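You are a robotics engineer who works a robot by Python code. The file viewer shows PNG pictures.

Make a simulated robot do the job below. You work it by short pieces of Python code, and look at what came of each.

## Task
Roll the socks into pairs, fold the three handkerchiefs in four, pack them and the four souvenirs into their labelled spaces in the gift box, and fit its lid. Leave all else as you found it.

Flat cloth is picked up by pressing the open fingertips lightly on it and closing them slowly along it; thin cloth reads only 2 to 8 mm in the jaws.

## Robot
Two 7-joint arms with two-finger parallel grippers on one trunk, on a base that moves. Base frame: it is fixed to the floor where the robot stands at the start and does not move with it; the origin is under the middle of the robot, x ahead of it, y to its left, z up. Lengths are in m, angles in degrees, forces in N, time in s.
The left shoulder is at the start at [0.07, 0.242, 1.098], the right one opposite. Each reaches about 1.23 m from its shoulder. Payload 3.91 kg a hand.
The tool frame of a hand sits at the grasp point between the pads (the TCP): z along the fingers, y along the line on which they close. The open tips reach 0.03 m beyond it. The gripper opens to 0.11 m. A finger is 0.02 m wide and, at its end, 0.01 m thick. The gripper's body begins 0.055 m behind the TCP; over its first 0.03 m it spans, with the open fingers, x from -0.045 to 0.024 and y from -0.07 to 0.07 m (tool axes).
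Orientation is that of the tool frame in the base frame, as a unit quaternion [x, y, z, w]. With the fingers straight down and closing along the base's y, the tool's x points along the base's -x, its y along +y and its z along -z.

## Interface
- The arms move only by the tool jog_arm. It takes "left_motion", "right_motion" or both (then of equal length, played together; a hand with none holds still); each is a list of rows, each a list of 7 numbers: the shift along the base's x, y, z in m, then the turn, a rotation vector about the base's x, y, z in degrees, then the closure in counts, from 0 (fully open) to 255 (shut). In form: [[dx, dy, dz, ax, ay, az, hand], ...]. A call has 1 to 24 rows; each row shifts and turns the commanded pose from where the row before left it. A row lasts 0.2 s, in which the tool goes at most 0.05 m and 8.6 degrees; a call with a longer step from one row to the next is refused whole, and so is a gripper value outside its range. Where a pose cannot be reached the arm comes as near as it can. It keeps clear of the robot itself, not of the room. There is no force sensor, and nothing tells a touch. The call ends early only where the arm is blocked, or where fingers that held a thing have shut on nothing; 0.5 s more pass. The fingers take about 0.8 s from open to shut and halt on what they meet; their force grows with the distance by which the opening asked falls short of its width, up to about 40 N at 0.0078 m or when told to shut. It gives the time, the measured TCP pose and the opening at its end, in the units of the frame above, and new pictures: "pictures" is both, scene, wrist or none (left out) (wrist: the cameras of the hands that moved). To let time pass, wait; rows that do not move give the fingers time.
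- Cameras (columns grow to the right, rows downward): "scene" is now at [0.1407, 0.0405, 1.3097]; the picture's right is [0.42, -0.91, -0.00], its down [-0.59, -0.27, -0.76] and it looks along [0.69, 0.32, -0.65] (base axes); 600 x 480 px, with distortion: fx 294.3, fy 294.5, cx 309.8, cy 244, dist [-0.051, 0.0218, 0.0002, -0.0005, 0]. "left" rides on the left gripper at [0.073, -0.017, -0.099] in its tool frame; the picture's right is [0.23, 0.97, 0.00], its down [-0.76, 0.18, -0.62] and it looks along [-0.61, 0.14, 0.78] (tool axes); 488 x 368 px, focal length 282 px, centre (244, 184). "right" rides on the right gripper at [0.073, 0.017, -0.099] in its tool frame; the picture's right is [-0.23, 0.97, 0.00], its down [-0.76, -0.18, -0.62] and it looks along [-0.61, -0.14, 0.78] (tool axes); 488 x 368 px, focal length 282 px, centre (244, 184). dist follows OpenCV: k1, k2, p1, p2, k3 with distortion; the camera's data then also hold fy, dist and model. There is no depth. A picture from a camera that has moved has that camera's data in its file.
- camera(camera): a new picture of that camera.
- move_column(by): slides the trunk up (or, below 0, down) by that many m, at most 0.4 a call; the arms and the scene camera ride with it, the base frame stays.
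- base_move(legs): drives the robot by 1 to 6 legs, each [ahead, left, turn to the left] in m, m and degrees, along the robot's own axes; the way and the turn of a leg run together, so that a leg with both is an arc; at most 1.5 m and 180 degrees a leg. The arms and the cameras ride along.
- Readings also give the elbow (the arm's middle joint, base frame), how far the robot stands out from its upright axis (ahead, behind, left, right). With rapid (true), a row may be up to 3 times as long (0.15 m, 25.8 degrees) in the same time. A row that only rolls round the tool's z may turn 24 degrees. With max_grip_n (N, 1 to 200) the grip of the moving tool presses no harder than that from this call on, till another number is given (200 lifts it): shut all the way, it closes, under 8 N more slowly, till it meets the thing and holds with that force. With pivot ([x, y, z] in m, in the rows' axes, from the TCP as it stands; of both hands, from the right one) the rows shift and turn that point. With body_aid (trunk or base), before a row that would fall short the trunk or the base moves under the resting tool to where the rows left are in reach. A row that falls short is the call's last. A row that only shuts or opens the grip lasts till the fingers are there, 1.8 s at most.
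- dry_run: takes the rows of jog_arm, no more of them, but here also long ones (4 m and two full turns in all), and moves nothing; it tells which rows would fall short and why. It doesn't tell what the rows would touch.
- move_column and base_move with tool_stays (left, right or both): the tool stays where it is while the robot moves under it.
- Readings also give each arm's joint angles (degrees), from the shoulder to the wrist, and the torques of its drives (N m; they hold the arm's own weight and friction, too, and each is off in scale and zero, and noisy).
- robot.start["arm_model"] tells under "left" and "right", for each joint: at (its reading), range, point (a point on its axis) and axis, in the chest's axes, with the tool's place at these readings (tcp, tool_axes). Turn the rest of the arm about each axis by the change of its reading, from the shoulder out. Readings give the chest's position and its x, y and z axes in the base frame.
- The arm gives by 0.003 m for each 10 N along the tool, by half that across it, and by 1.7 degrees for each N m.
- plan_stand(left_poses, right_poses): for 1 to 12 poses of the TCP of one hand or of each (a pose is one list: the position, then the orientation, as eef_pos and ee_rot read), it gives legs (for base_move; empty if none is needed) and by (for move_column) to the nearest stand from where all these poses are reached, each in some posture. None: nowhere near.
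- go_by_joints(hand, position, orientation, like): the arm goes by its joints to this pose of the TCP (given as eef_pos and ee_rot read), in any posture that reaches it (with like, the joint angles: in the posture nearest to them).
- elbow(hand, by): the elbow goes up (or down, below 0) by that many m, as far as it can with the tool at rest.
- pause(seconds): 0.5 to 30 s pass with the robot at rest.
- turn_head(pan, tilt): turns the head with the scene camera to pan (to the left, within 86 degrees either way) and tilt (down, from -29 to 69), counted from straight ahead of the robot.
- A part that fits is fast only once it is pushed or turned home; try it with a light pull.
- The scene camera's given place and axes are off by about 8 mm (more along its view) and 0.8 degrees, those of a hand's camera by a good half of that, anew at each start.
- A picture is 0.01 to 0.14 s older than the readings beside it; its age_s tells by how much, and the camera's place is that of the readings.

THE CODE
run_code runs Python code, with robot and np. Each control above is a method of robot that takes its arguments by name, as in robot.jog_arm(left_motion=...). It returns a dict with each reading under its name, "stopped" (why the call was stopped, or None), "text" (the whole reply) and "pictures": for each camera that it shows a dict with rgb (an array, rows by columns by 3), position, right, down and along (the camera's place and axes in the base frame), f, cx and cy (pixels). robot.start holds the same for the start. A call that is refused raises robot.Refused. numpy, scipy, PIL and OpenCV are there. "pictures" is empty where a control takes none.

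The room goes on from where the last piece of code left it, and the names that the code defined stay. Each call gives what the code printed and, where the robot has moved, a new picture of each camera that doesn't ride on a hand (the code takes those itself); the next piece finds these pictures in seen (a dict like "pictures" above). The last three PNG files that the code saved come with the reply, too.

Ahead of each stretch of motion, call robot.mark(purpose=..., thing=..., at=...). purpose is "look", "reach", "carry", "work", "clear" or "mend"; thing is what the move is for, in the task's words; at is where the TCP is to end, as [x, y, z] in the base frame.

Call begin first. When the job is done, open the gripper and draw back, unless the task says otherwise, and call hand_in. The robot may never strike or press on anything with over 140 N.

Request:
begin()

```text
The code runs in /workdir/runs/start0.
clock: 0.0
left_eef_pos: [0.4351, 0.6637, 0.994]
left_ee_rot: [0.0, 1.0, -0.001, -0.001]
left_opening: 0.11
left_joint angles: [-58.7, 72.9, 76.5, 123.3, 91.7, -108.5, 17.5]
left_joint torques: [6.87, 14.56, 20.62, -0.57, 0.0, 0.02, -0.08]
left_elbow: [-0.032, 0.77, 1.026]
right_eef_pos: [0.6081, -0.379, 0.9569]
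right_ee_rot: [0.001, 1.0, -0.001, -0.001]
right_opening: 0.11
right_joint angles: [71.6, 70.9, -62.5, 124.3, -89.4, 101.5, -127.9]
right_joint torques: [27.17, 13.3, 18.44, 1.35, 0.38, -0.2, 0.3]
right_elbow: [0.273, -0.743, 1.049]
trunk travel left (down, up): [-0.543, 0.397]
robot x, y, heading: [-0.0021, 0.0008, -0.1]
stands out: [0.67, 0.27, 0.85, 0.83]
chest position: [0.0054, 0.0012, 1.0976]
chest axes: [[1.0, 0.0, -0.0049], [0.0, 1.0, -0.0011], [0.0049, 0.0011, 1.0]]
head pan, tilt: [24.9, 40.3]
at 0 s; pictures: scene
```

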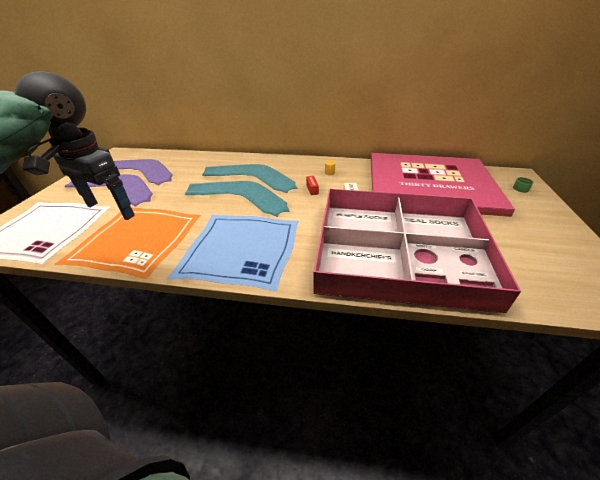

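```python
import numpy as np, cv2, json
from PIL import Image
s=robot.start
for k,v in s.items():
    if k not in('pictures','text'): print(k, v)
for k,p in s['pictures'].items():
    print(k,{a:b for a,b in p.items() if a!='rgb'})
def save(p,name,scale=2,crop=None):
    im=p['rgb'] if isinstance(p,dict) else p
    if crop: im=im[crop[1]:crop[3],crop[0]:crop[2]]
    im=cv2.resize(im,None,fx=scale,fy=scale,interpolation=cv2.INTER_CUBIC)
    Image.fromarray(im).save(name)
P0=s['pictures']['scene']
save(P0,'a.png',4,(290,130,600,340))
L=robot.camera(camera='left'); R=robot.camera(camera='right')
print(L.keys())
save(L['pictures']['left'],'l.png'); save(R['pictures']['right'],'r.png')
print({a:b for a,b in L['pictures']['left'].items() if a!='rgb'})
```

```text
stopped None
clock 0.0
left_eef_pos [0.4351, 0.6637, 0.994]
left_ee_rot [0.0, 1.0, -0.001, -0.001]
left_opening 0.11
left_joint angles [-58.7, 72.9, 76.5, 123.3, 91.7, -108.5, 17.5]
left_joint torques [6.87, 14.56, 20.62, -0.57, 0.0, 0.02, -0.08]
left_elbow [-0.032, 0.77, 1.026]
right_eef_pos [0.6081, -0.379, 0.9569]
right_ee_rot [0.001, 1.0, -0.001, -0.001]
right_opening 0.11
right_joint angles [71.6, 70.9, -62.5, 124.3, -89.4, 101.5, -127.9]
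right_joint torques [27.17, 13.3, 18.44, 1.35, 0.38, -0.2, 0.3]
right_elbow [0.273, -0.743, 1.049]
trunk travel left (down, up) [-0.543, 0.397]
robot x, y, heading [-0.0021, 0.0008, -0.1]
stands out [0.67, 0.27, 0.85, 0.83]
chest position [0.0054, 0.0012, 1.0976]
chest axes [[1.0, 0.0, -0.0049], [0.0, 1.0, -0.0011], [0.0049, 0.0011, 1.0]]
head pan, tilt [24.9, 40.3]
arm_model {'left': {'at': [-58.71, 72.87, 76.55, 123.34, 91.65, -108.52, 17.53], 'range': [[-66.0, 170.0], [-23.0, 147.0], [-147.0, 147.0], [2.0, 144.0], [-164.0, 164.0], [-115.0, 115.0], [-172.0, 172.0]], 'point': [[0.0646, 0.1547, 0.0012], [0.0646, 0.2413, 0.0013], [0.0239, 0.3964, -0.0236], [-0.0372, 0.7689, -0.0708], [0.1176, 0.7586, -0.0177], [0.4235, 0.6615, 0.0928], [0.424, 0.6615, 0.0378]], 'axis': [[0.0, -1.0, -0.0011], [0.5236, 0.0009, -0.8519], [0.2509, -0.9558, 0.1532], [0.3199, -0.0675, -0.9451], [-0.9012, 0.2862, -0.3255], [-0.3016, -0.9534, -0.0034], [-0.009, -0.0007, 1.0]], 'slides': [False, False, False, False, False, False, False], 'tcp': [0.4252, 0.6616, -0.0972], 'tool_axes': [[-1.0, 0.0003, -0.009], [0.0003, 1.0, 0.0007], [0.009, 0.0007, -1.0]]}, 'right': {'at': [71.61, 70.89, -62.49, 124.33, -89.43, 101.52, -127.86], 'range': [[-66.0, 170.0], [-23.0, 147.0], [-147.0, 147.0], [2.0, 144.0], [-164.0, 164.0], [-115.0, 115.0], [-172.0, 172.0]], 'point': [[0.0646, -0.157, 0.0009], [0.0646, -0.2437, 0.0008], [0.115, -0.3969, -0.0159], [0.2677, -0.7438, -0.0481], [0.3929, -0.6434, -0.0147], [0.5969, -0.3812, 0.0551], [0.5974, -0.3811, 0.0001]], 'axis': [[0.0, -1.0, -0.0011], [-0.3108, 0.001, -0.9505], [0.3111, -0.9448, -0.1027], [-0.1392, -0.1522, 0.9785], [0.6009, 0.7724, 0.2057], [-0.7884, 0.6151, -0.0063], [0.0087, 0.0009, -1.0]], 'slides': [False, False, False, False, False, False, False], 'tcp':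 [0.5986, -0.381, -0.1349], 'tool_axes': [[-1.0, 0.0017, -0.0087], [0.0016, 1.0, 0.0009], [0.0087, 0.0009, -1.0]]}}
scene {'position': array([0.1407, 0.0405, 1.3097]), 'right': array([ 0.4217, -0.9067, -0.0011]), 'down': array([-0.5899, -0.2734, -0.7598]), 'along': array([ 0.6886,  0.3211, -0.6501]), 'f': 294.3, 'cx': 309.8, 'cy': 244.0, 'fy': 294.5, 'dist': array([-0.051 ,  0.0218,  0.0002, -0.0005,  0.    ]), 'model': 'radial', 'age_s': 0.034}
right {'position': array([ 0.5348, -0.3616,  1.0567]), 'right': array([ 0.2294,  0.9734, -0.0018]), 'down': array([ 0.7626, -0.1786,  0.6218]), 'along': array([ 0.6048, -0.144 , -0.7832]), 'f': 282.0, 'cx': 244.0, 'cy': 184.0, 'age_s': 0.053}
left {'position': array([0.3617, 0.646 , 1.0927]), 'right': array([-0.2264,  0.974 , -0.001 ]), 'down': array([0.7629, 0.1779, 0.6216]), 'along': array([ 0.6057,  0.14  , -0.7834]), 'f': 282.0, 'cx': 244.0, 'cy': 184.0, 'age_s': 0.039}
dict_keys(['stopped', 'text', 'taken', 'pictures'])
{'position': array([0.3617, 0.646 , 1.0927]), 'right': array([-0.2264,  0.974 , -0.001 ]), 'down': array([0.7629, 0.1779, 0.6216]), 'along': array([ 0.6057,  0.14  , -0.7834]), 'f': 282.0, 'cx': 244.0, 'cy': 184.0, 'age_s': 0.039}
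at 0 s; pictures: a.png, l.png, r.png
```

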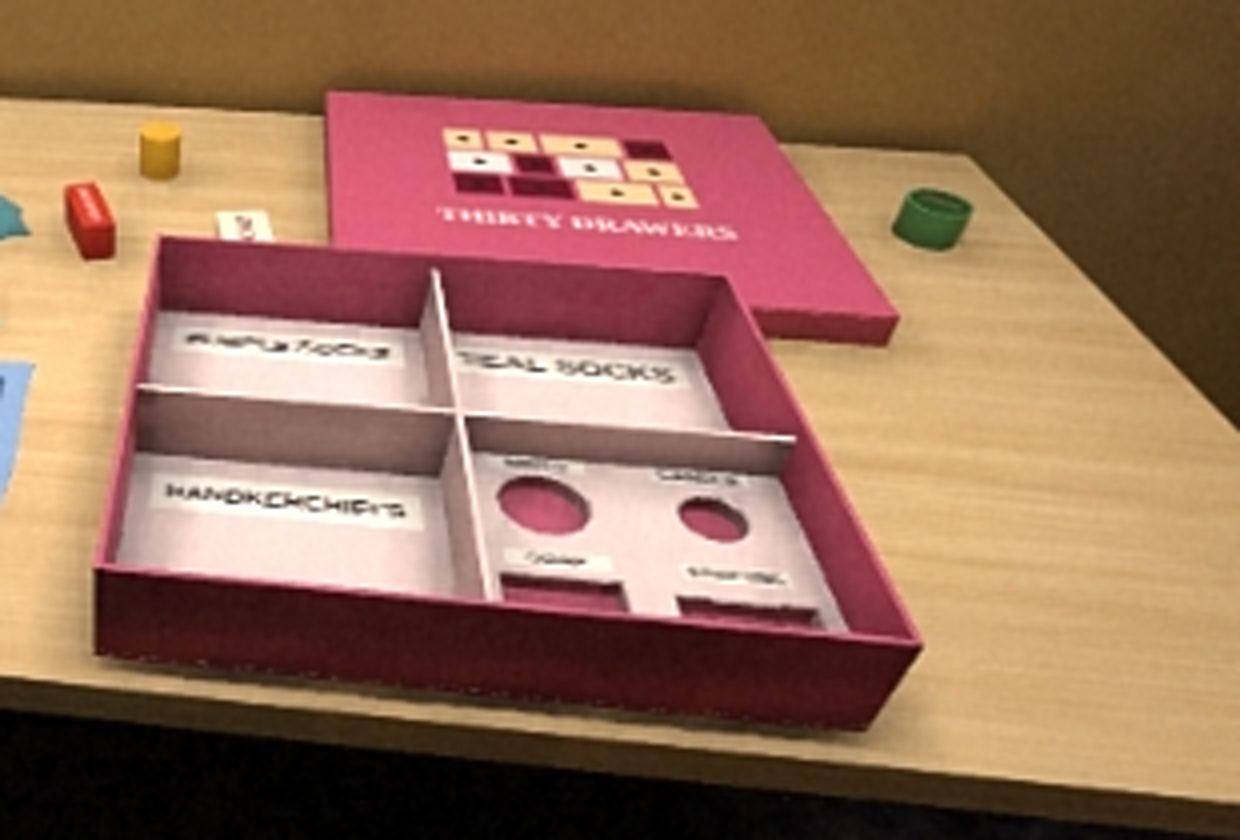

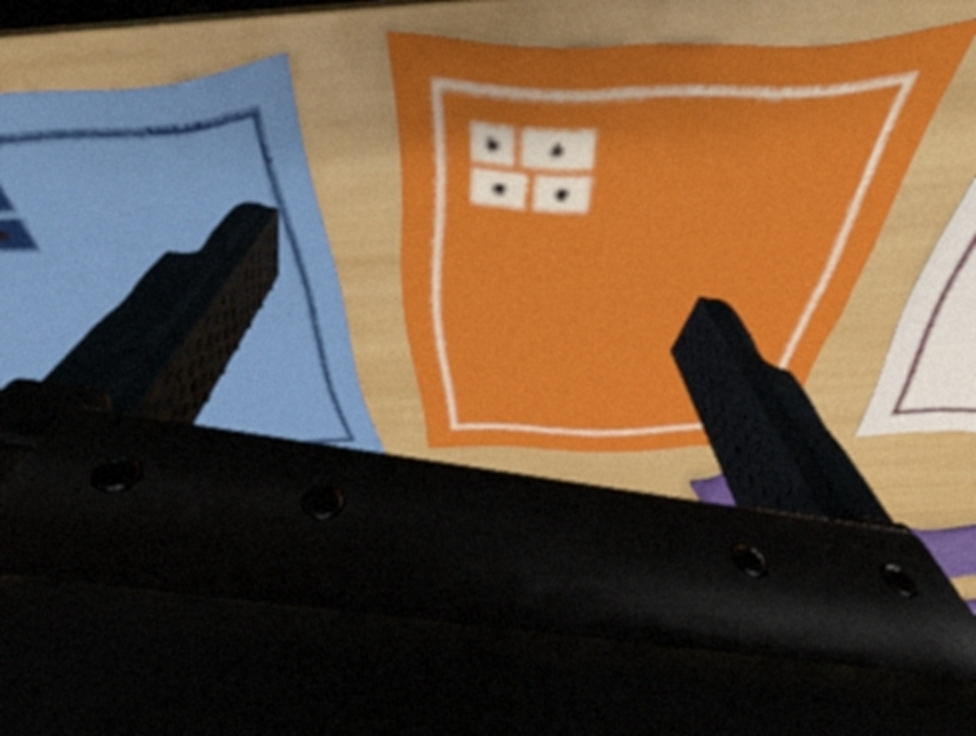

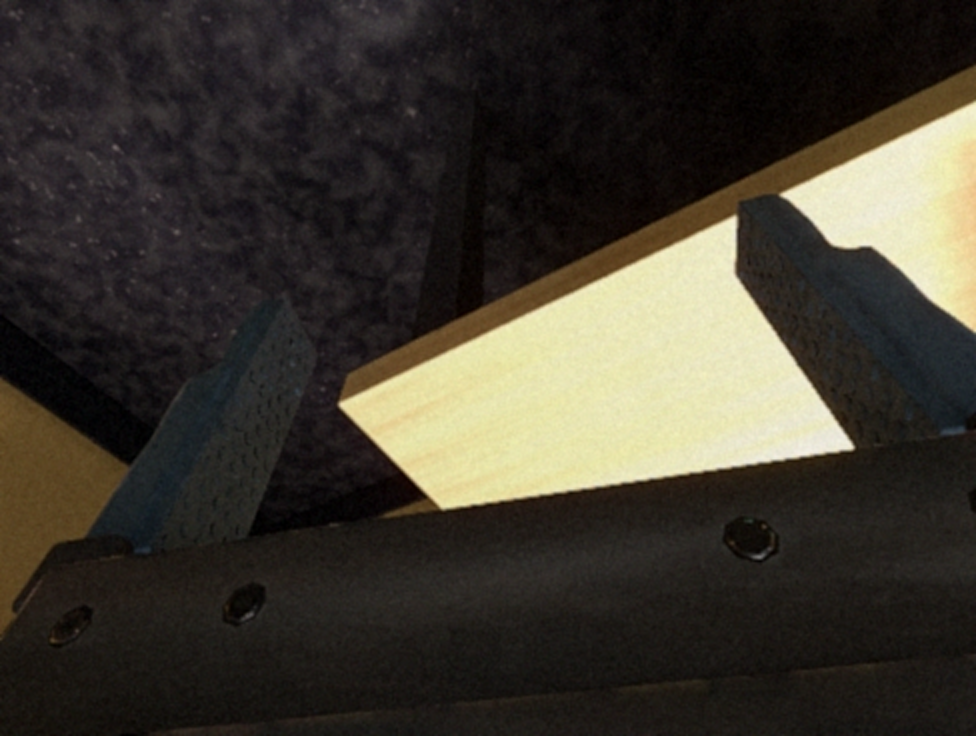

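```python
from PIL import ImageDraw
def grid(p,name,crop=None,scale=4,step=20,marks=None):
    im=p['rgb']
    if crop is None: crop=(0,0,im.shape[1],im.shape[0])
    x0,y0,x1,y1=crop
    sub=cv2.resize(im[y0:y1,x0:x1],None,fx=scale,fy=scale,interpolation=cv2.INTER_CUBIC)
    I=Image.fromarray(sub); d=ImageDraw.Draw(I)
    if step:
      for x in range((x0+step-1)//step*step,x1,step):
        X=(x-x0+0.5)*scale; d.line([(X,0),(X,8)],fill=(0,255,0)); d.text((X+2,8),str(x),fill=(0,255,0))
        for y in range((y0+step-1)//step*step,y1,step):
            Y=(y-y0+0.5)*scale; d.line([(X-2,Y),(X+2,Y)],fill=(0,255,0)); d.line([(X,Y-2),(X,Y+2)],fill=(0,255,0))
      for y in range((y0+step-1)//step*step,y1,step):
        Y=(y-y0+0.5)*scale; d.text((2,Y-5),str(y),fill=(0,255,0))
    if marks is not None:
        for m in marks:
            X=(m[0]-x0+0.5)*scale;Y=(m[1]-y0+0.5)*scale
            d.ellipse([X-3,Y-3,X+3,Y+3],outline=(255,0,0))
    I.save(name)
grid(P0,'a.png',(0,130,310,300),4)
grid(P0,'b.png',(290,130,600,340),4)
PL0=L['pictures']['left']; PR0=R['pictures']['right']
grid(PL0,'l.png',None,2.5)
```

```text
at 0 s; pictures: a.png, b.png, l.png
```

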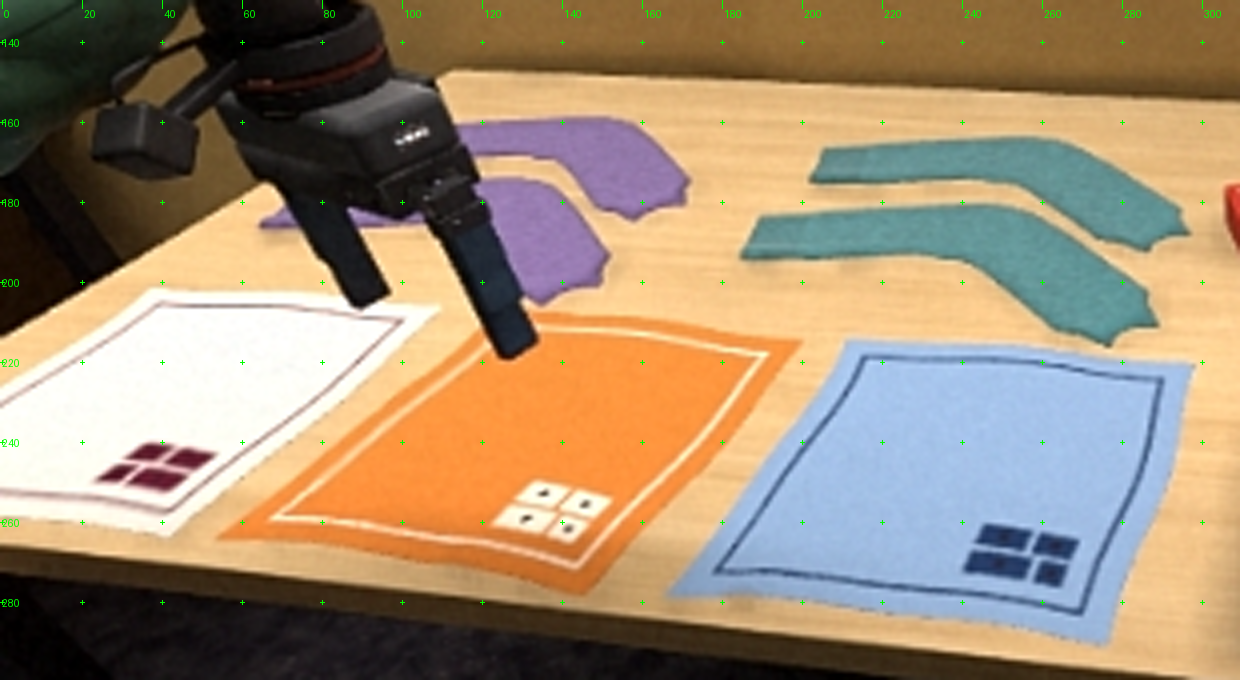

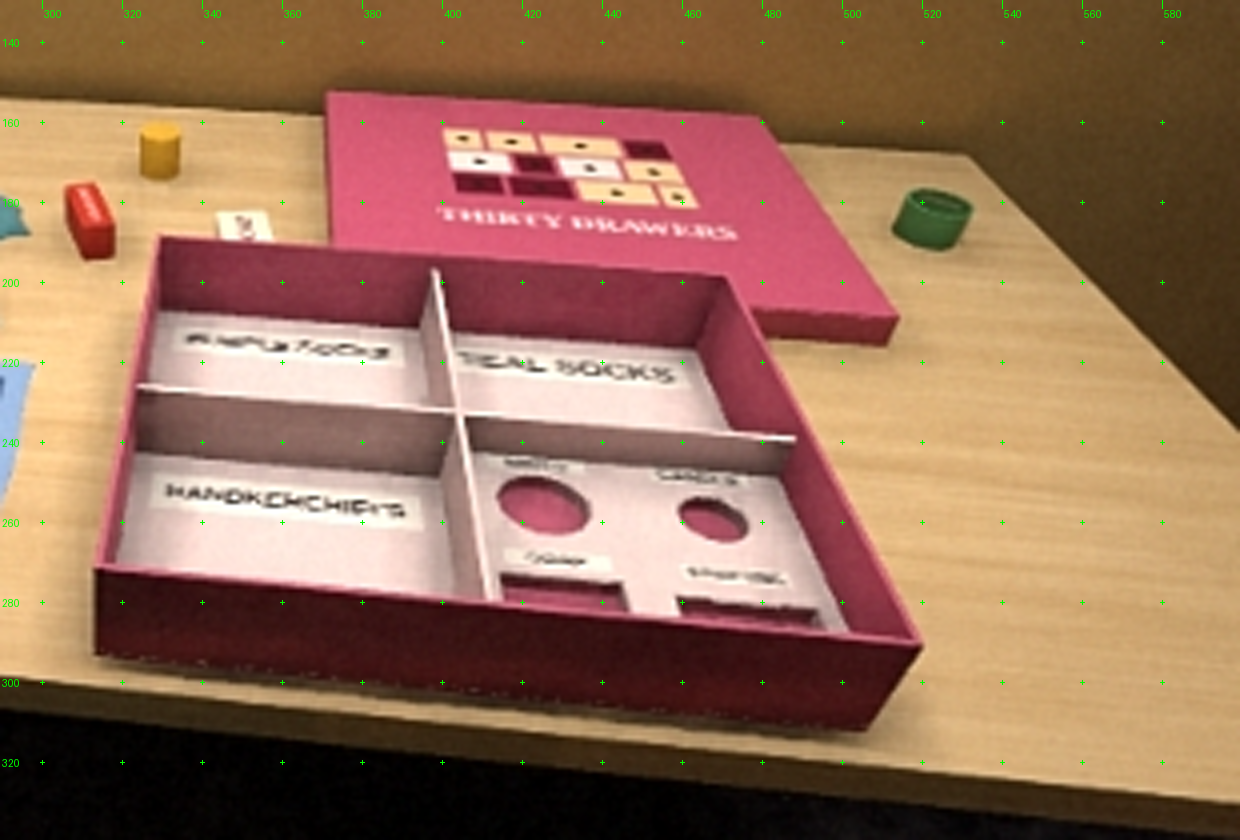

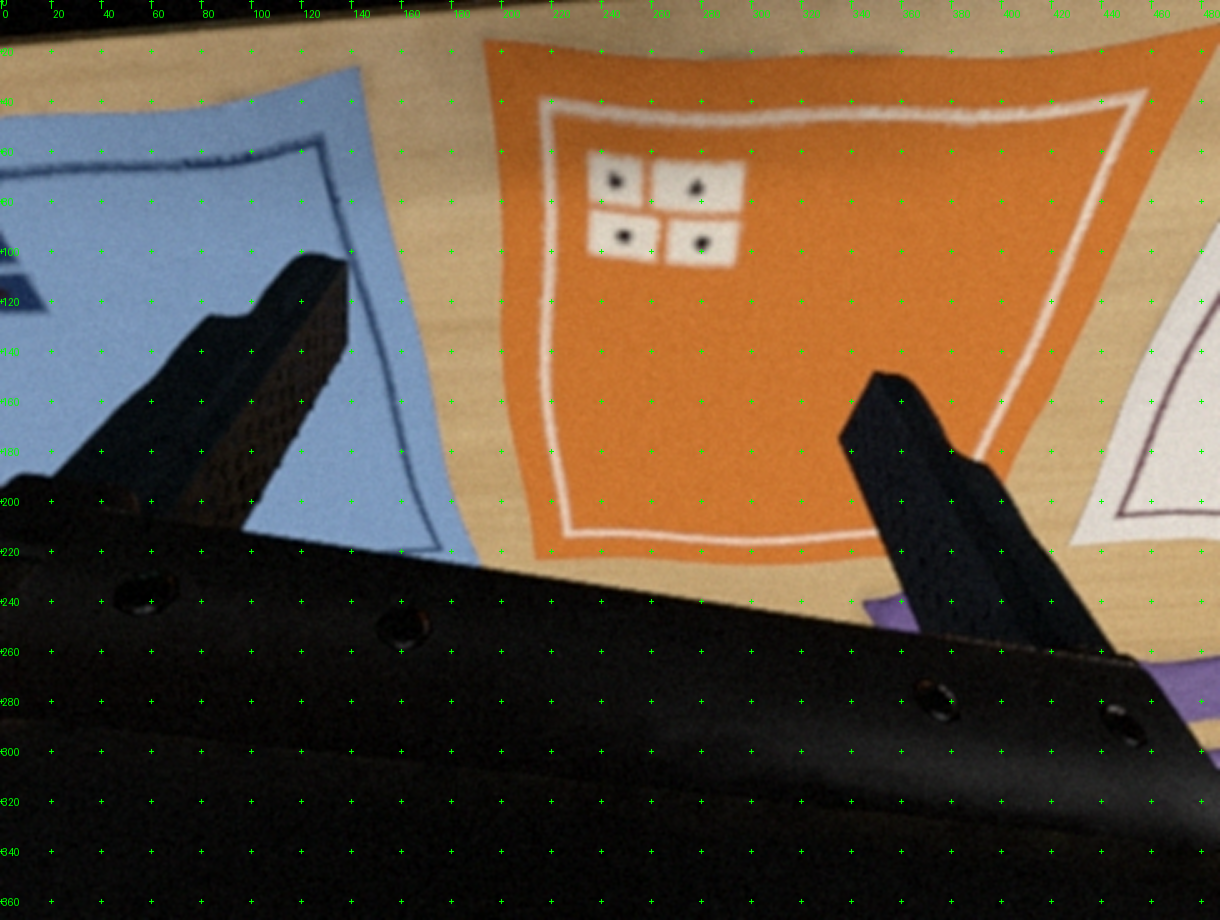

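```python
from scipy.spatial.transform import Rotation as Rot
def camR(p): return np.array([p['right'],p['down'],p['along']]).T
def KD(p):
    K=np.array([[p['f'],0,p['cx']],[0,p.get('fy',p['f']),p['cy']],[0,0,1.]])
    return K,np.array(p.get('dist',np.zeros(5)),float)
def ray(p,u,v):
    K,D=KD(p)
    x=cv2.undistortPoints(np.array([[[u,v]]],float),K,D)[0,0]
    d=camR(p)@np.array([x[0],x[1],1]); return np.array(p['position']),d/np.linalg.norm(d)
def onz(p,u,v,z):
    o,d=ray(p,u,v); return o+d*(z-o[2])/d[2]
def proj(p,X):
    X=np.atleast_2d(np.array(X,float)); K,D=KD(p)
    Xc=(X-np.array(p['position']))@camR(p)
    uv,_=cv2.projectPoints(Xc,np.zeros(3),np.zeros(3),K,D); return uv[:,0,:]
def tri(obs):
    A=np.zeros((3,3));b=np.zeros(3);rs=[]
    for p,u,v in obs:
        o,d=ray(p,u,v);M=np.eye(3)-np.outer(d,d);A+=M;b+=M@o;rs.append((o,M))
    X=np.linalg.solve(A,b); return X,[round(float(np.linalg.norm(M@(X-o))),4) for o,M in rs]
np.set_printoptions(precision=4,suppress=True,linewidth=150)
pairs=[((145.5,278.5),(193.5,15.5)),((200,214.5),(213.5,223)),((166,278.5),(143,26)),((109.5,206.5),(427.5,217.5)),((67,259),(458,35.5)),((143.5,271),(216.5,40)),((191,218),(226,212.5)),((135,252.7),(280,96.5)),((130.7,259),(278,74.5))]
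for a,b in pairs: print(tri([(P0,*a),(PL0,*b)]))
```

```text
(array([0.4112, 0.6089, 0.7853]), [0.0012, 0.0012])
(array([0.6822, 0.6719, 0.7862]), [0.0019, 0.0019])
(array([0.4318, 0.5624, 0.7858]), [0.0003, 0.0003])
(array([0.6035, 1.0001, 0.7751]), [0.003, 0.003])
(array([0.3716, 0.866 , 0.7805]), [0.001, 0.001])
(array([0.4271, 0.6335, 0.7859]), [0.001, 0.001])
(array([0.6575, 0.6868, 0.7843]), [0.0019, 0.0019])
(array([0.4677, 0.7122, 0.7845]), [0.0013, 0.0013])
(array([0.4456, 0.7031, 0.7837]), [0.0012, 0.0012])
at 0 s; pictures: none, as the robot has not moved
```

```python
ZT=0.785
def ortho(p,z,o,ex,ey,ur,vr,res=0.001,name=None,step=0.05):
    # picture: up = ex (u), left = ey (v)
    us=np.arange(ur[1],ur[0],-res); vs=np.arange(vr[1],vr[0],-res)
    U,V=np.meshgrid(us,vs,indexing='ij')
    X=np.array([o[0],o[1],z])+U[...,None]*np.array([ex[0],ex[1],0])+V[...,None]*np.array([ey[0],ey[1],0])
    Xc=(X-np.array(p['position']))@camR(p)
    K,D=KD(p); zz=np.maximum(Xc[...,2],1e-3); x=Xc[...,0]/zz;y=Xc[...,1]/zz;r2=x*x+y*y
    f=1+D[0]*r2+D[1]*r2**2
    xd=x*f+2*D[2]*x*y+D[3]*(r2+2*x*x); yd=y*f+D[2]*(r2+2*y*y)+2*D[3]*x*y
    mu=(K[0,0]*xd+K[0,2]).astype(np.float32); mv=(K[1,1]*yd+K[1,2]).astype(np.float32)
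    mu[Xc[...,2]<0.01]=-10
    im=cv2.remap(p['rgb'],mu,mv,cv2.INTER_CUBIC)
    if name:
        I=Image.fromarray(im);d=ImageDraw.Draw(I)
        for u in np.arange(np.ceil(ur[0]/step)*step,ur[1],step):
            Y=(ur[1]-u)/res; d.text((2,Y-5),'%.2f'%u,fill=(0,255,0))
            for v in np.arange(np.ceil(vr[0]/step)*step,vr[1],step):
                Xp=(vr[1]-v)/res; d.line([(Xp-3,Y),(Xp+3,Y)],fill=(0,255,0)); d.line([(Xp,Y-3),(Xp,Y+3)],fill=(0,255,0))
        for v in np.arange(np.ceil(vr[0]/step)*step,vr[1],step):
            d.text(((vr[1]-v)/res-10,2),'%.2f'%v,fill=(0,255,0))
        I.save(name)
    return im
ortho(P0,ZT,(0,0),(1,0),(0,1),(0.2,1.4),(-0.5,1.5),0.0015,'a.png',0.1)
for uv in [(0,265),(300,297.5),(590,329),(112,147),(300,154),(531,168),(600,238)]: print(uv,onz(P0,*uv,ZT))
print(onz(PR0,170,202,ZT),onz(PR0,487,52,ZT),onz(PR0,220,254,ZT))
```

```text
(0, 265) [0.2812 0.9962 0.785 ]
(300, 297.5) [0.5182 0.2412 0.785 ]
(590, 329) [ 0.6955 -0.3489  0.785 ]
(112, 147) [0.9378 1.4221 0.785 ]
(300, 154) [1.218  0.5886 0.785 ]
(531, 168) [ 1.5059 -0.3164  0.785 ]
(600, 238) [ 1.0745 -0.4517  0.785 ]
[ 0.7517 -0.5118  0.785 ] [ 0.6473 -0.165   0.785 ] [ 0.8695 -0.4788  0.785 ]
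at 0 s; pictures: a.png
```

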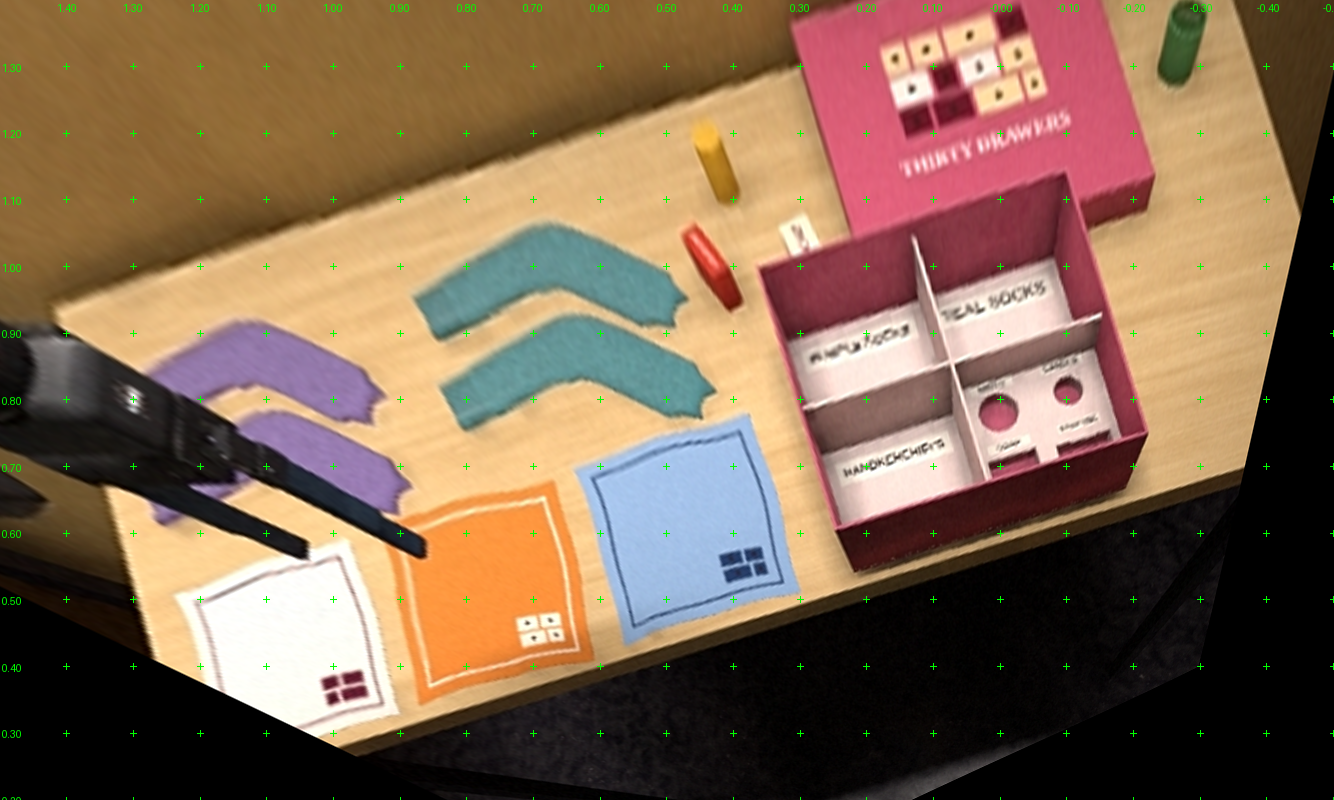

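```python
TH=np.radians(17.1)
EU=np.array([np.cos(TH),np.sin(TH),0]); EV=np.array([-np.sin(TH),np.cos(TH),0]); EZ=np.array([0,0,1.])
RT=np.array([EU,EV,EZ]).T
def W(u,v=None,z=None):
    if v is None: return RT@np.array(u,float)
    return RT@np.array([u,v,z],float)
def T(X): return np.array(X)@RT
def tor(p,z,ur,vr,res,name,step=0.05): return ortho(p,z,(0,0),EU,EV,ur,vr,res,name,step)
tor(P0,ZT,(0.5,1.4),(-0.85,1.15),0.0015,'a.png',0.1)
tor(P0,ZT,(0.85,1.3),(0.1,1.1),0.0008,'b.png',0.05)
# arm model
AM=robot.start['arm_model']
def fk(side,q,full=False):
    m=AM[side]; R=np.eye(3); t=np.zeros(3); pts=[];axs=[]
    for i in range(7):
        a=np.array(m['axis'][i]);a=a/np.linalg.norm(a);p=np.array(m['point'][i])
        pts.append(R@p+t);axs.append(R@a)
        Ri=Rot.from_rotvec(a*np.radians(q[i]-m['at'][i])).as_matrix()
        t=R@(p-Ri@p)+t; R=R@Ri
    tcp=R@np.array(m['tcp'])+t; Rt=R@np.array(m['tool_axes']).T
    if full: return tcp,Rt,np.array(pts),np.array(axs)
    return tcp,Rt
for sd in('left','right'):
    tcp,Rt,pts,axs=fk(sd,np.zeros(7),True); print(sd,tcp);print(Rt);print(np.c_[pts,axs])
print(robot.start['text'][:1500])
```

```text
left [ 0.0708  0.2427 -1.2287]
[[-1.     -0.0002  0.005 ]
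 [-0.0002  1.      0.0011]
 [-0.005   0.0011 -1.    ]]
[[ 0.0646  0.1547  0.0012  0.     -1.     -0.0011]
 [ 0.0646  0.2413  0.0013  1.     -0.      0.005 ]
 [ 0.0654  0.2415 -0.161  -0.005  -0.0011  1.    ]
 [ 0.1045  0.242  -0.5394 -0.     -1.     -0.0011]
 [ 0.0682  0.2421 -0.6993 -0.0049 -0.0011  1.    ]
 [ 0.0699  0.2426 -1.0387  0.0001 -1.     -0.0011]
 [ 0.0702  0.2426 -1.0937 -0.005  -0.0011  1.    ]]
right [ 0.0706 -0.2425 -1.229 ]
[[-1.     -0.0002  0.005 ]
 [-0.0001  1.      0.001 ]
 [-0.005   0.001  -1.    ]]
[[ 0.0646 -0.157   0.0009  0.     -1.     -0.0011]
 [ 0.0646 -0.2437  0.0008 -1.     -0.     -0.0049]
 [ 0.0653 -0.2436 -0.1613  0.005   0.001  -1.    ]
 [ 0.1044 -0.2432 -0.5397  0.     -1.     -0.001 ]
 [ 0.068  -0.243  -0.6995  0.005   0.0009 -1.    ]
 [ 0.0697 -0.2427 -1.039   0.     -1.     -0.001 ]
 [ 0.0699 -0.2427 -1.094   0.005   0.001  -1.    ]]
clock: 0.0
left_eef_pos: [0.4351, 0.6637, 0.994]
left_ee_rot: [0.0, 1.0, -0.001, -0.001]
left_opening: 0.11
left_joint angles: [-58.7, 72.9, 76.5, 123.3, 91.7, -108.5, 17.5]
left_joint torques: [6.87, 14.56, 20.62, -0.57, 0.0, 0.02, -0.08]
left_elbow: [-0.032, 0.77, 1.026]
right_eef_pos: [0.6081, -0.379, 0.9569]
right_ee_rot: [0.001, 1.0, -0.001, -0.001]
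right_opening: 0.11
right_joint angles: [71.6, 70.9, -62.5, 124.3, -89.4, 101.5, -127.9]
right_joint torques: [27.17, 13.3, 18.44, 1.35, 0.38, -0.2, 0.3]
right_elbow: [0.273, -0.743, 1.049]
trunk travel left (down, up): [-0.543, 0.397]
robot x, y, heading: [-0.0021, 0.0008, -0.1]
stands out: [0.67, 0.27, 0.85, 0.83]
chest position: [0.0054, 0.0012, 1.0976]
chest axes: [[1.0, 0.0, -0.0049], [0.0, 1.0, -0.0011], [0.0049, 0.0011, 1.0]]
head pan, tilt: [24.9, 40.3]
at 0 s; pictures: a.png, b.png
```

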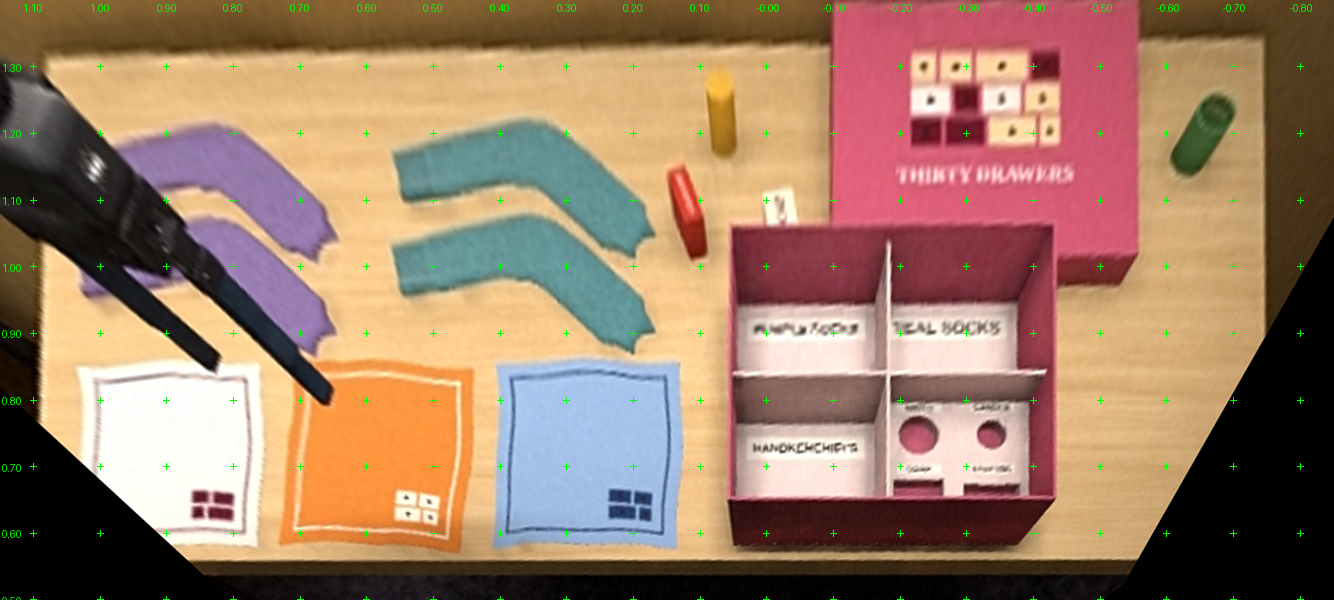

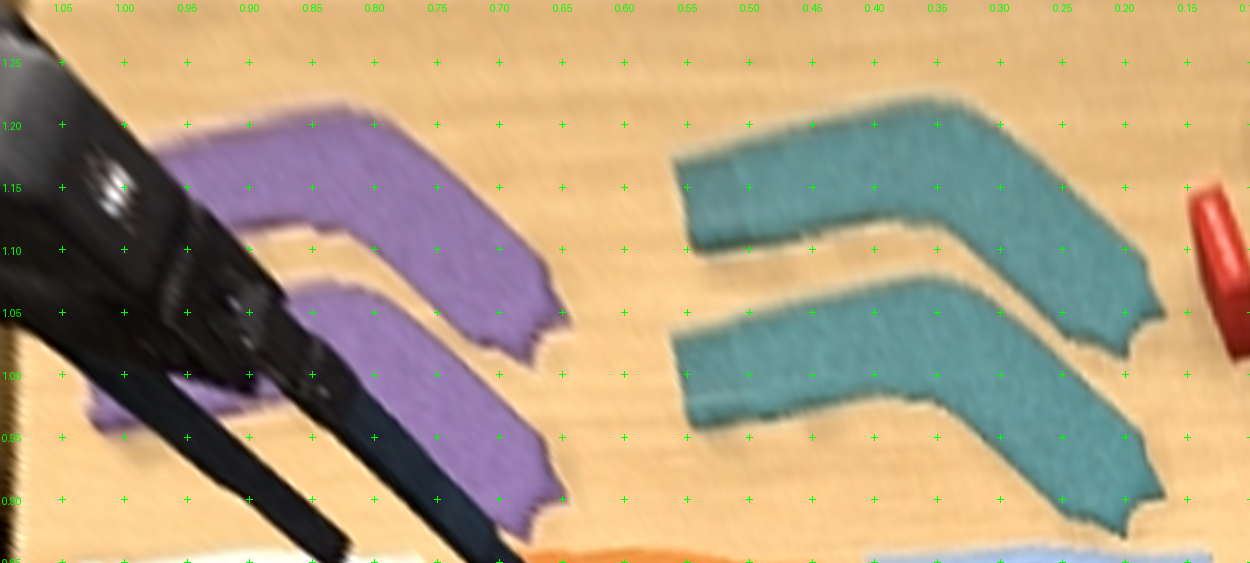

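```python
im=np.clip((P0['rgb']/255.)**0.5*255,0,255).astype(np.uint8)
grid({'rgb':im},'a.png',None,2,50)
for uv in [(2,172),(28,200),(105,385),(497,437)]: print(uv,T(onz(P0,*uv,0)))
from scipy.optimize import least_squares
def RD(yaw=0,lean=0,pitch=0):
    # tool pointing down; yaw about z (table frame); lean: about tool's heading axis (+ = body toward tool -y ... right), pitch: about closing axis (+ = fingers point ahead)
    R0=np.diag([-1.,1,-1])
    return RT@Rot.from_euler('z',yaw,degrees=True).as_matrix()@Rot.from_euler('x',lean,degrees=True).as_matrix()@Rot.from_euler('y',-pitch,degrees=True).as_matrix()@R0
def ik(side,pos,R,chest,heading,q0,w=0.002):
    Rb=Rot.from_euler('z',heading,degrees=True).as_matrix()
    p=Rb.T@(pos-chest);Rr=Rb.T@R; rg=np.array(AM[side]['range'])
    q0=np.clip(q0,rg[:,0]+1.1,rg[:,1]-1.1)
    def f(q):
        t,Rt=fk(side,q); return np.r_[(t-p)*10,Rot.from_matrix(Rt@Rr.T).as_rotvec()*3,np.radians(q-q0)*w*10]
    r=least_squares(f,q0,bounds=(rg[:,0]+1,rg[:,1]-1)); e=f(r.x)
    return r.x,np.linalg.norm(e[:3])/10,np.degrees(np.linalg.norm(e[3:6])/3)
qL=np.array(s['left_joint angles']);qR=np.array(s['right_joint angles'])
for zc in (1.1,1.25):
  ch=W(0.24,0.6,zc); print('chest',zc)
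  for sd,q0,p,R in [('left',qL,(1.135,1.0,.815),RD(10)),('right',qR,(1.05,.68,.815),RD(-42)),('left',qL,(1.135,.53,.815),RD(10)),('right',qR,(1.05,.2,.815),RD(-42)),
      ('right',qR,(.9,.65,.815),RD(-42,40)),('right',qR,(1.0,.78,.815),RD(-42,-45)),('right',qR,(1.0,.95,.815),RD(10,-45)),('right',qR,(1.0,.85,.815),RD(10,40)),('right',qR,(1.0,.45,.815),RD(10,-45)),('left',qL,(.6,.7,.815),RD(0)),('right',qR,(.6,.46,.815),RD(0))]:
    q,e,a=ik(sd,W(p),R,ch,17.1,q0); print(sd,p,np.round(q),round(e,4),round(a,1))
```

```text
(2, 172) [2.3453 3.4121 0.    ]
(28, 200) [1.9123 2.6892 0.    ]
(105, 385) [0.5806 0.9812 0.    ]
(497, 437) [ 0.6053 -0.6825  0.    ]
chest 1.1
left (1.135, 1.0, 0.815) [-65. 145.  32.  79. 124. -56.  32.] 0.0001 0.0
right (1.05, 0.68, 0.815) [  71.   16.  -74.   85. -109.   99.  -73.] 0.0 0.0
left (1.135, 0.53, 0.815) [-65. 146.  54. 105. 104. -46.  71.] 0.2102 18.8
right (1.05, 0.2, 0.815) [  67.   54.  -68.   93. -103.   94. -102.] 0.0 0.0
right (0.9, 0.65, 0.815) [  46.   29.  -58.  122. -138.   78.  -65.] 0.0 0.0
right (1.0, 0.78, 0.815) [  92.  -10. -116.   55.  -62.  114.  -76.] 0.0 0.0
right (1.0, 0.95, 0.815) [  86.  -22. -104.   52. -106.  114. -120.] 0.024 3.9
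right (1.0, 0.85, 0.815) [  62.   10.  -67.   85.  -97.   70. -126.] 0.0 0.0
right (1.0, 0.45, 0.815) [  90.   28. -107.  100. -114.  114. -119.] 0.0 0.0
left (0.6, 0.7, 0.815) [-65. 146.  49. 143.  89. -56. 100.] 0.0509 6.1
right (0.6, 0.46, 0.815) [  52.   45.  -68.  143. -105.  109.  -88.] 0.0541 6.5
chest 1.25
left (1.135, 1.0, 0.815) [-65. 146.  21.  87. 125. -36.  34.] 0.0767 5.8
right (1.05, 0.68, 0.815) [  62.   14.  -76.   79. -117.   91.  -77.] 0.0 0.0
left (1.135, 0.53, 0.815) [-65. 146.  44. 108. 101. -35.  73.] 0.2795 20.0
right (1.05, 0.2, 0.815) [  58.   52.  -71.   88. -109.   84. -104.] 0.0 0.0
right (0.9, 0.65, 0.815) [  34.   29.  -59.  115. -147.   67.  -71.] 0.0 0.0
right (1.0, 0.78, 0.815) [  77.  -12. -109.   44.  -80.  114.  -80.] 0.0 0.0
right (1.0, 0.95, 0.815) [  67.  -22.  -93.   46. -133.  114. -124.] 0.0351 4.4
right (1.0, 0.85, 0.815) [  54.    9.  -70.   77. -100.   63. -135.] 0.0 0.0
right (1.0, 0.45, 0.815) [  71.   27.  -98.   93. -131.  114. -122.] 0.0 0.0
left (0.6, 0.7, 0.815) [-65. 146.  29. 143.  66. -38. 106.] 0.0954 8.1
right (0.6, 0.46, 0.815) [  42.   50.  -81.  143. -131.   96.  -92.] 0.0035 0.3
at 0 s; pictures: a.png
```

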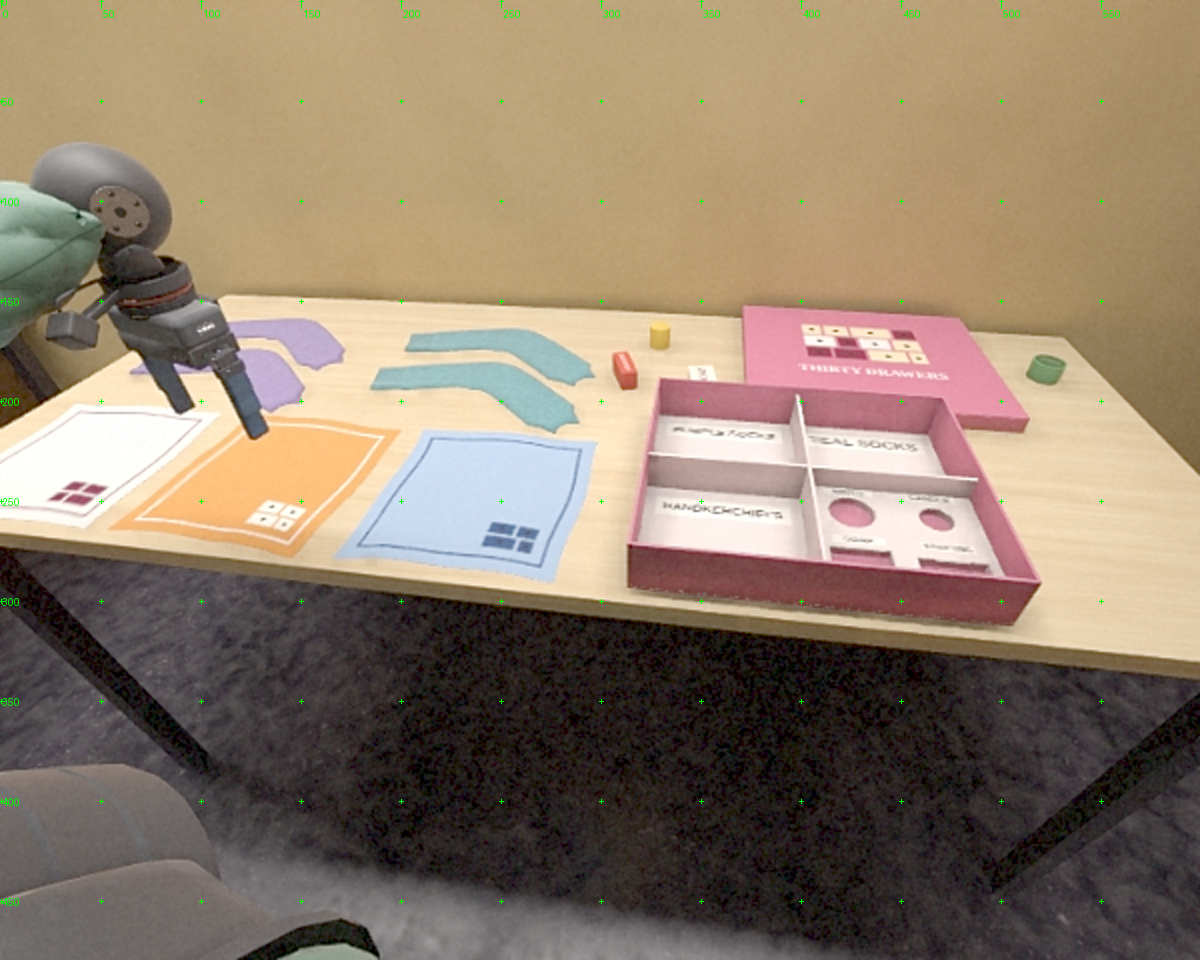

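```python
robot.mark(purpose='look',thing='floor left of the table',at=s['left_eef_pos'])
r=robot.turn_head(pan=70,tilt=38)
P1=r['pictures']['scene']
im=np.clip((P1['rgb']/255.)**0.6*255,0,255).astype(np.uint8)
grid({'rgb':im},'a.png',None,2,50)
print({a:b for a,b in P1.items() if a!='rgb'})
```

```text
{'position': array([0.0888, 0.0902, 1.3136]), 'right': array([ 0.9397, -0.3421, -0.0043]), 'down': array([-0.2148, -0.5802, -0.7857]), 'along': array([ 0.2663,  0.7392, -0.6186]), 'f': 294.3, 'cx': 309.8, 'cy': 244.0, 'fy': 294.5, 'dist': array([-0.051 ,  0.0218,  0.0002, -0.0005,  0.    ]), 'model': 'radial', 'age_s': 0.026}
at 2 s; pictures: scene, a.png
```

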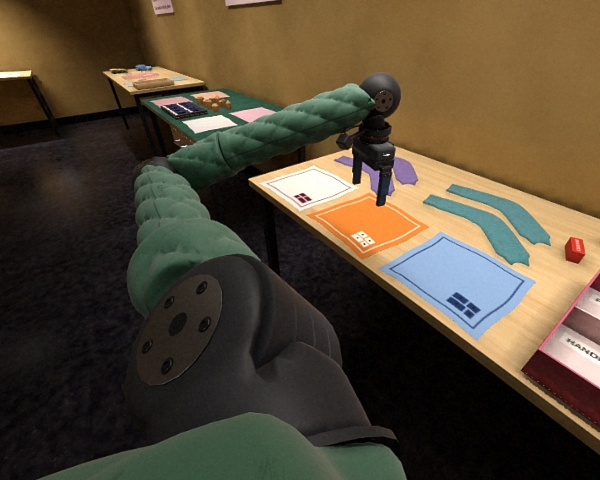

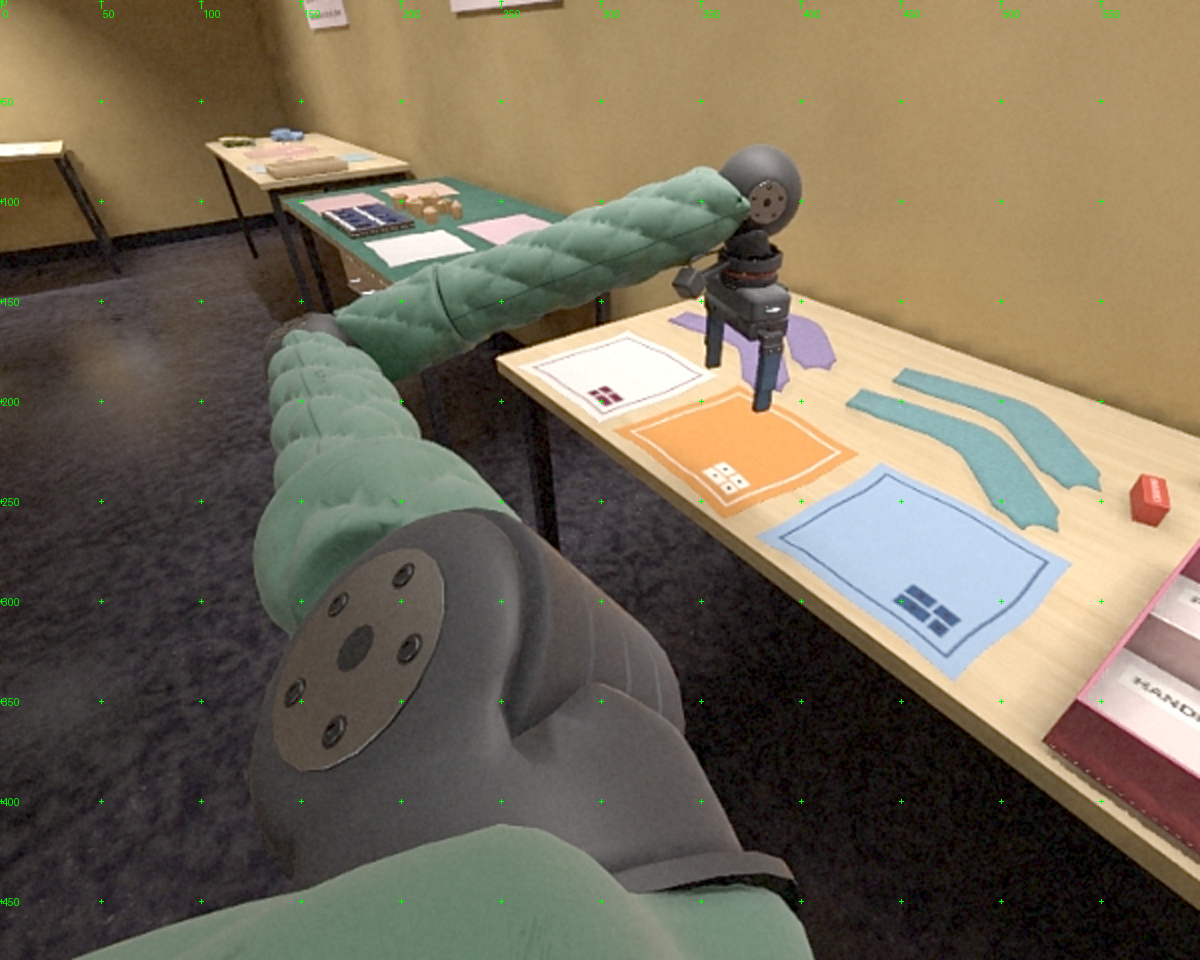

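```python
tgt=W(0.25,0.62,0)
robot.mark(purpose='reach',thing='socks',at=list(W(1.135,1.0,0.95)))
r=robot.move_column(by=0.15); print(r['text'])
th=np.radians(17.2); d=tgt[:2]-np.array([-0.002,0.001])
V=np.array([[np.sin(th),-(1-np.cos(th))],[1-np.cos(th),np.sin(th)]])/th
al=np.linalg.solve(V,d); print(al)
r=robot.base_move(legs=[[float(al[0]),float(al[1]),17.2]]); print(r['text'])
r=robot.turn_head(pan=0,tilt=48)
P2=r['pictures']['scene']; print(T([*r['robot x, y, heading'][:2],0]))
tor(P2,ZT,(0.5,1.4),(-0.1,1.15),0.001,'a.png',0.05)
```

```text
clock: 3.9
left_eef_pos: [0.4353, 0.664, 1.1437]
left_ee_rot: [0.0, 1.0, -0.001, -0.001]
left_opening: 0.11
left_joint angles: [-58.9, 72.9, 76.8, 123.3, 91.8, -108.6, 17.5]
left_joint torques: [7.39, 13.99, 20.64, -0.51, 0.05, -0.04, -0.07]
left_elbow: [-0.032, 0.77, 1.176]
right_eef_pos: [0.6083, -0.3783, 1.1062]
right_ee_rot: [0.001, 1.0, -0.001, -0.002]
right_opening: 0.11
right_joint angles: [71.6, 70.8, -62.5, 124.4, -89.4, 101.7, -127.7]
right_joint torques: [26.98, 13.46, 18.48, 1.26, 0.42, -0.25, 0.18]
right_elbow: [0.273, -0.743, 1.198]
trunk travel left (down, up): [-0.693, 0.247]
robot x, y, heading: [-0.0021, 0.0008, -0.1]
stands out: [0.67, 0.27, 0.85, 0.83]
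chest position: [0.0063, 0.0014, 1.2467]
chest axes: [[1.0, 0.0, -0.0051], [0.0, 1.0, -0.0011], [0.0051, 0.0011, 1.0]]
head pan, tilt: [70.0, 38.1]
[0.158  0.6513]
clock: 8.0
left_eef_pos: [0.2704, 1.4333, 1.1437]
left_ee_rot: [-0.151, 0.988, -0.002, -0.001]
left_opening: 0.11
left_joint angles: [-58.8, 72.9, 76.8, 123.5, 91.9, -108.7, 17.7]
left_joint torques: [6.59, 14.2, 20.46, -0.37, -0.01, 0.09, -0.09]
left_elbow: [-0.207, 1.394, 1.176]
right_eef_pos: [0.7467, 0.4896, 1.1071]
right_ee_rot: [-0.15, 0.989, -0.002, -0.001]
right_opening: 0.11
right_joint angles: [71.6, 71.1, -62.4, 124.4, -89.3, 101.5, -128.0]
right_joint torques: [27.47, 14.47, 17.96, 0.69, 0.2, -0.14, 0.18]
right_elbow: [0.534, 0.04, 1.199]
trunk travel left (down, up): [-0.693, 0.247]
robot x, y, heading: [0.0538, 0.6707, 17.5]
stands out: [0.67, 0.27, 0.85, 0.83]
chest position: [0.0587, 0.6745, 1.2468]
chest axes: [[0.9543, 0.2987, -0.0053], [-0.2988, 0.9543, -0.0028], [0.0042, 0.0043, 1.0]]
head pan, tilt: [70.0, 38.1]
[0.2485 0.6248 0.    ]
at 10 s; pictures: scene, a.png
```

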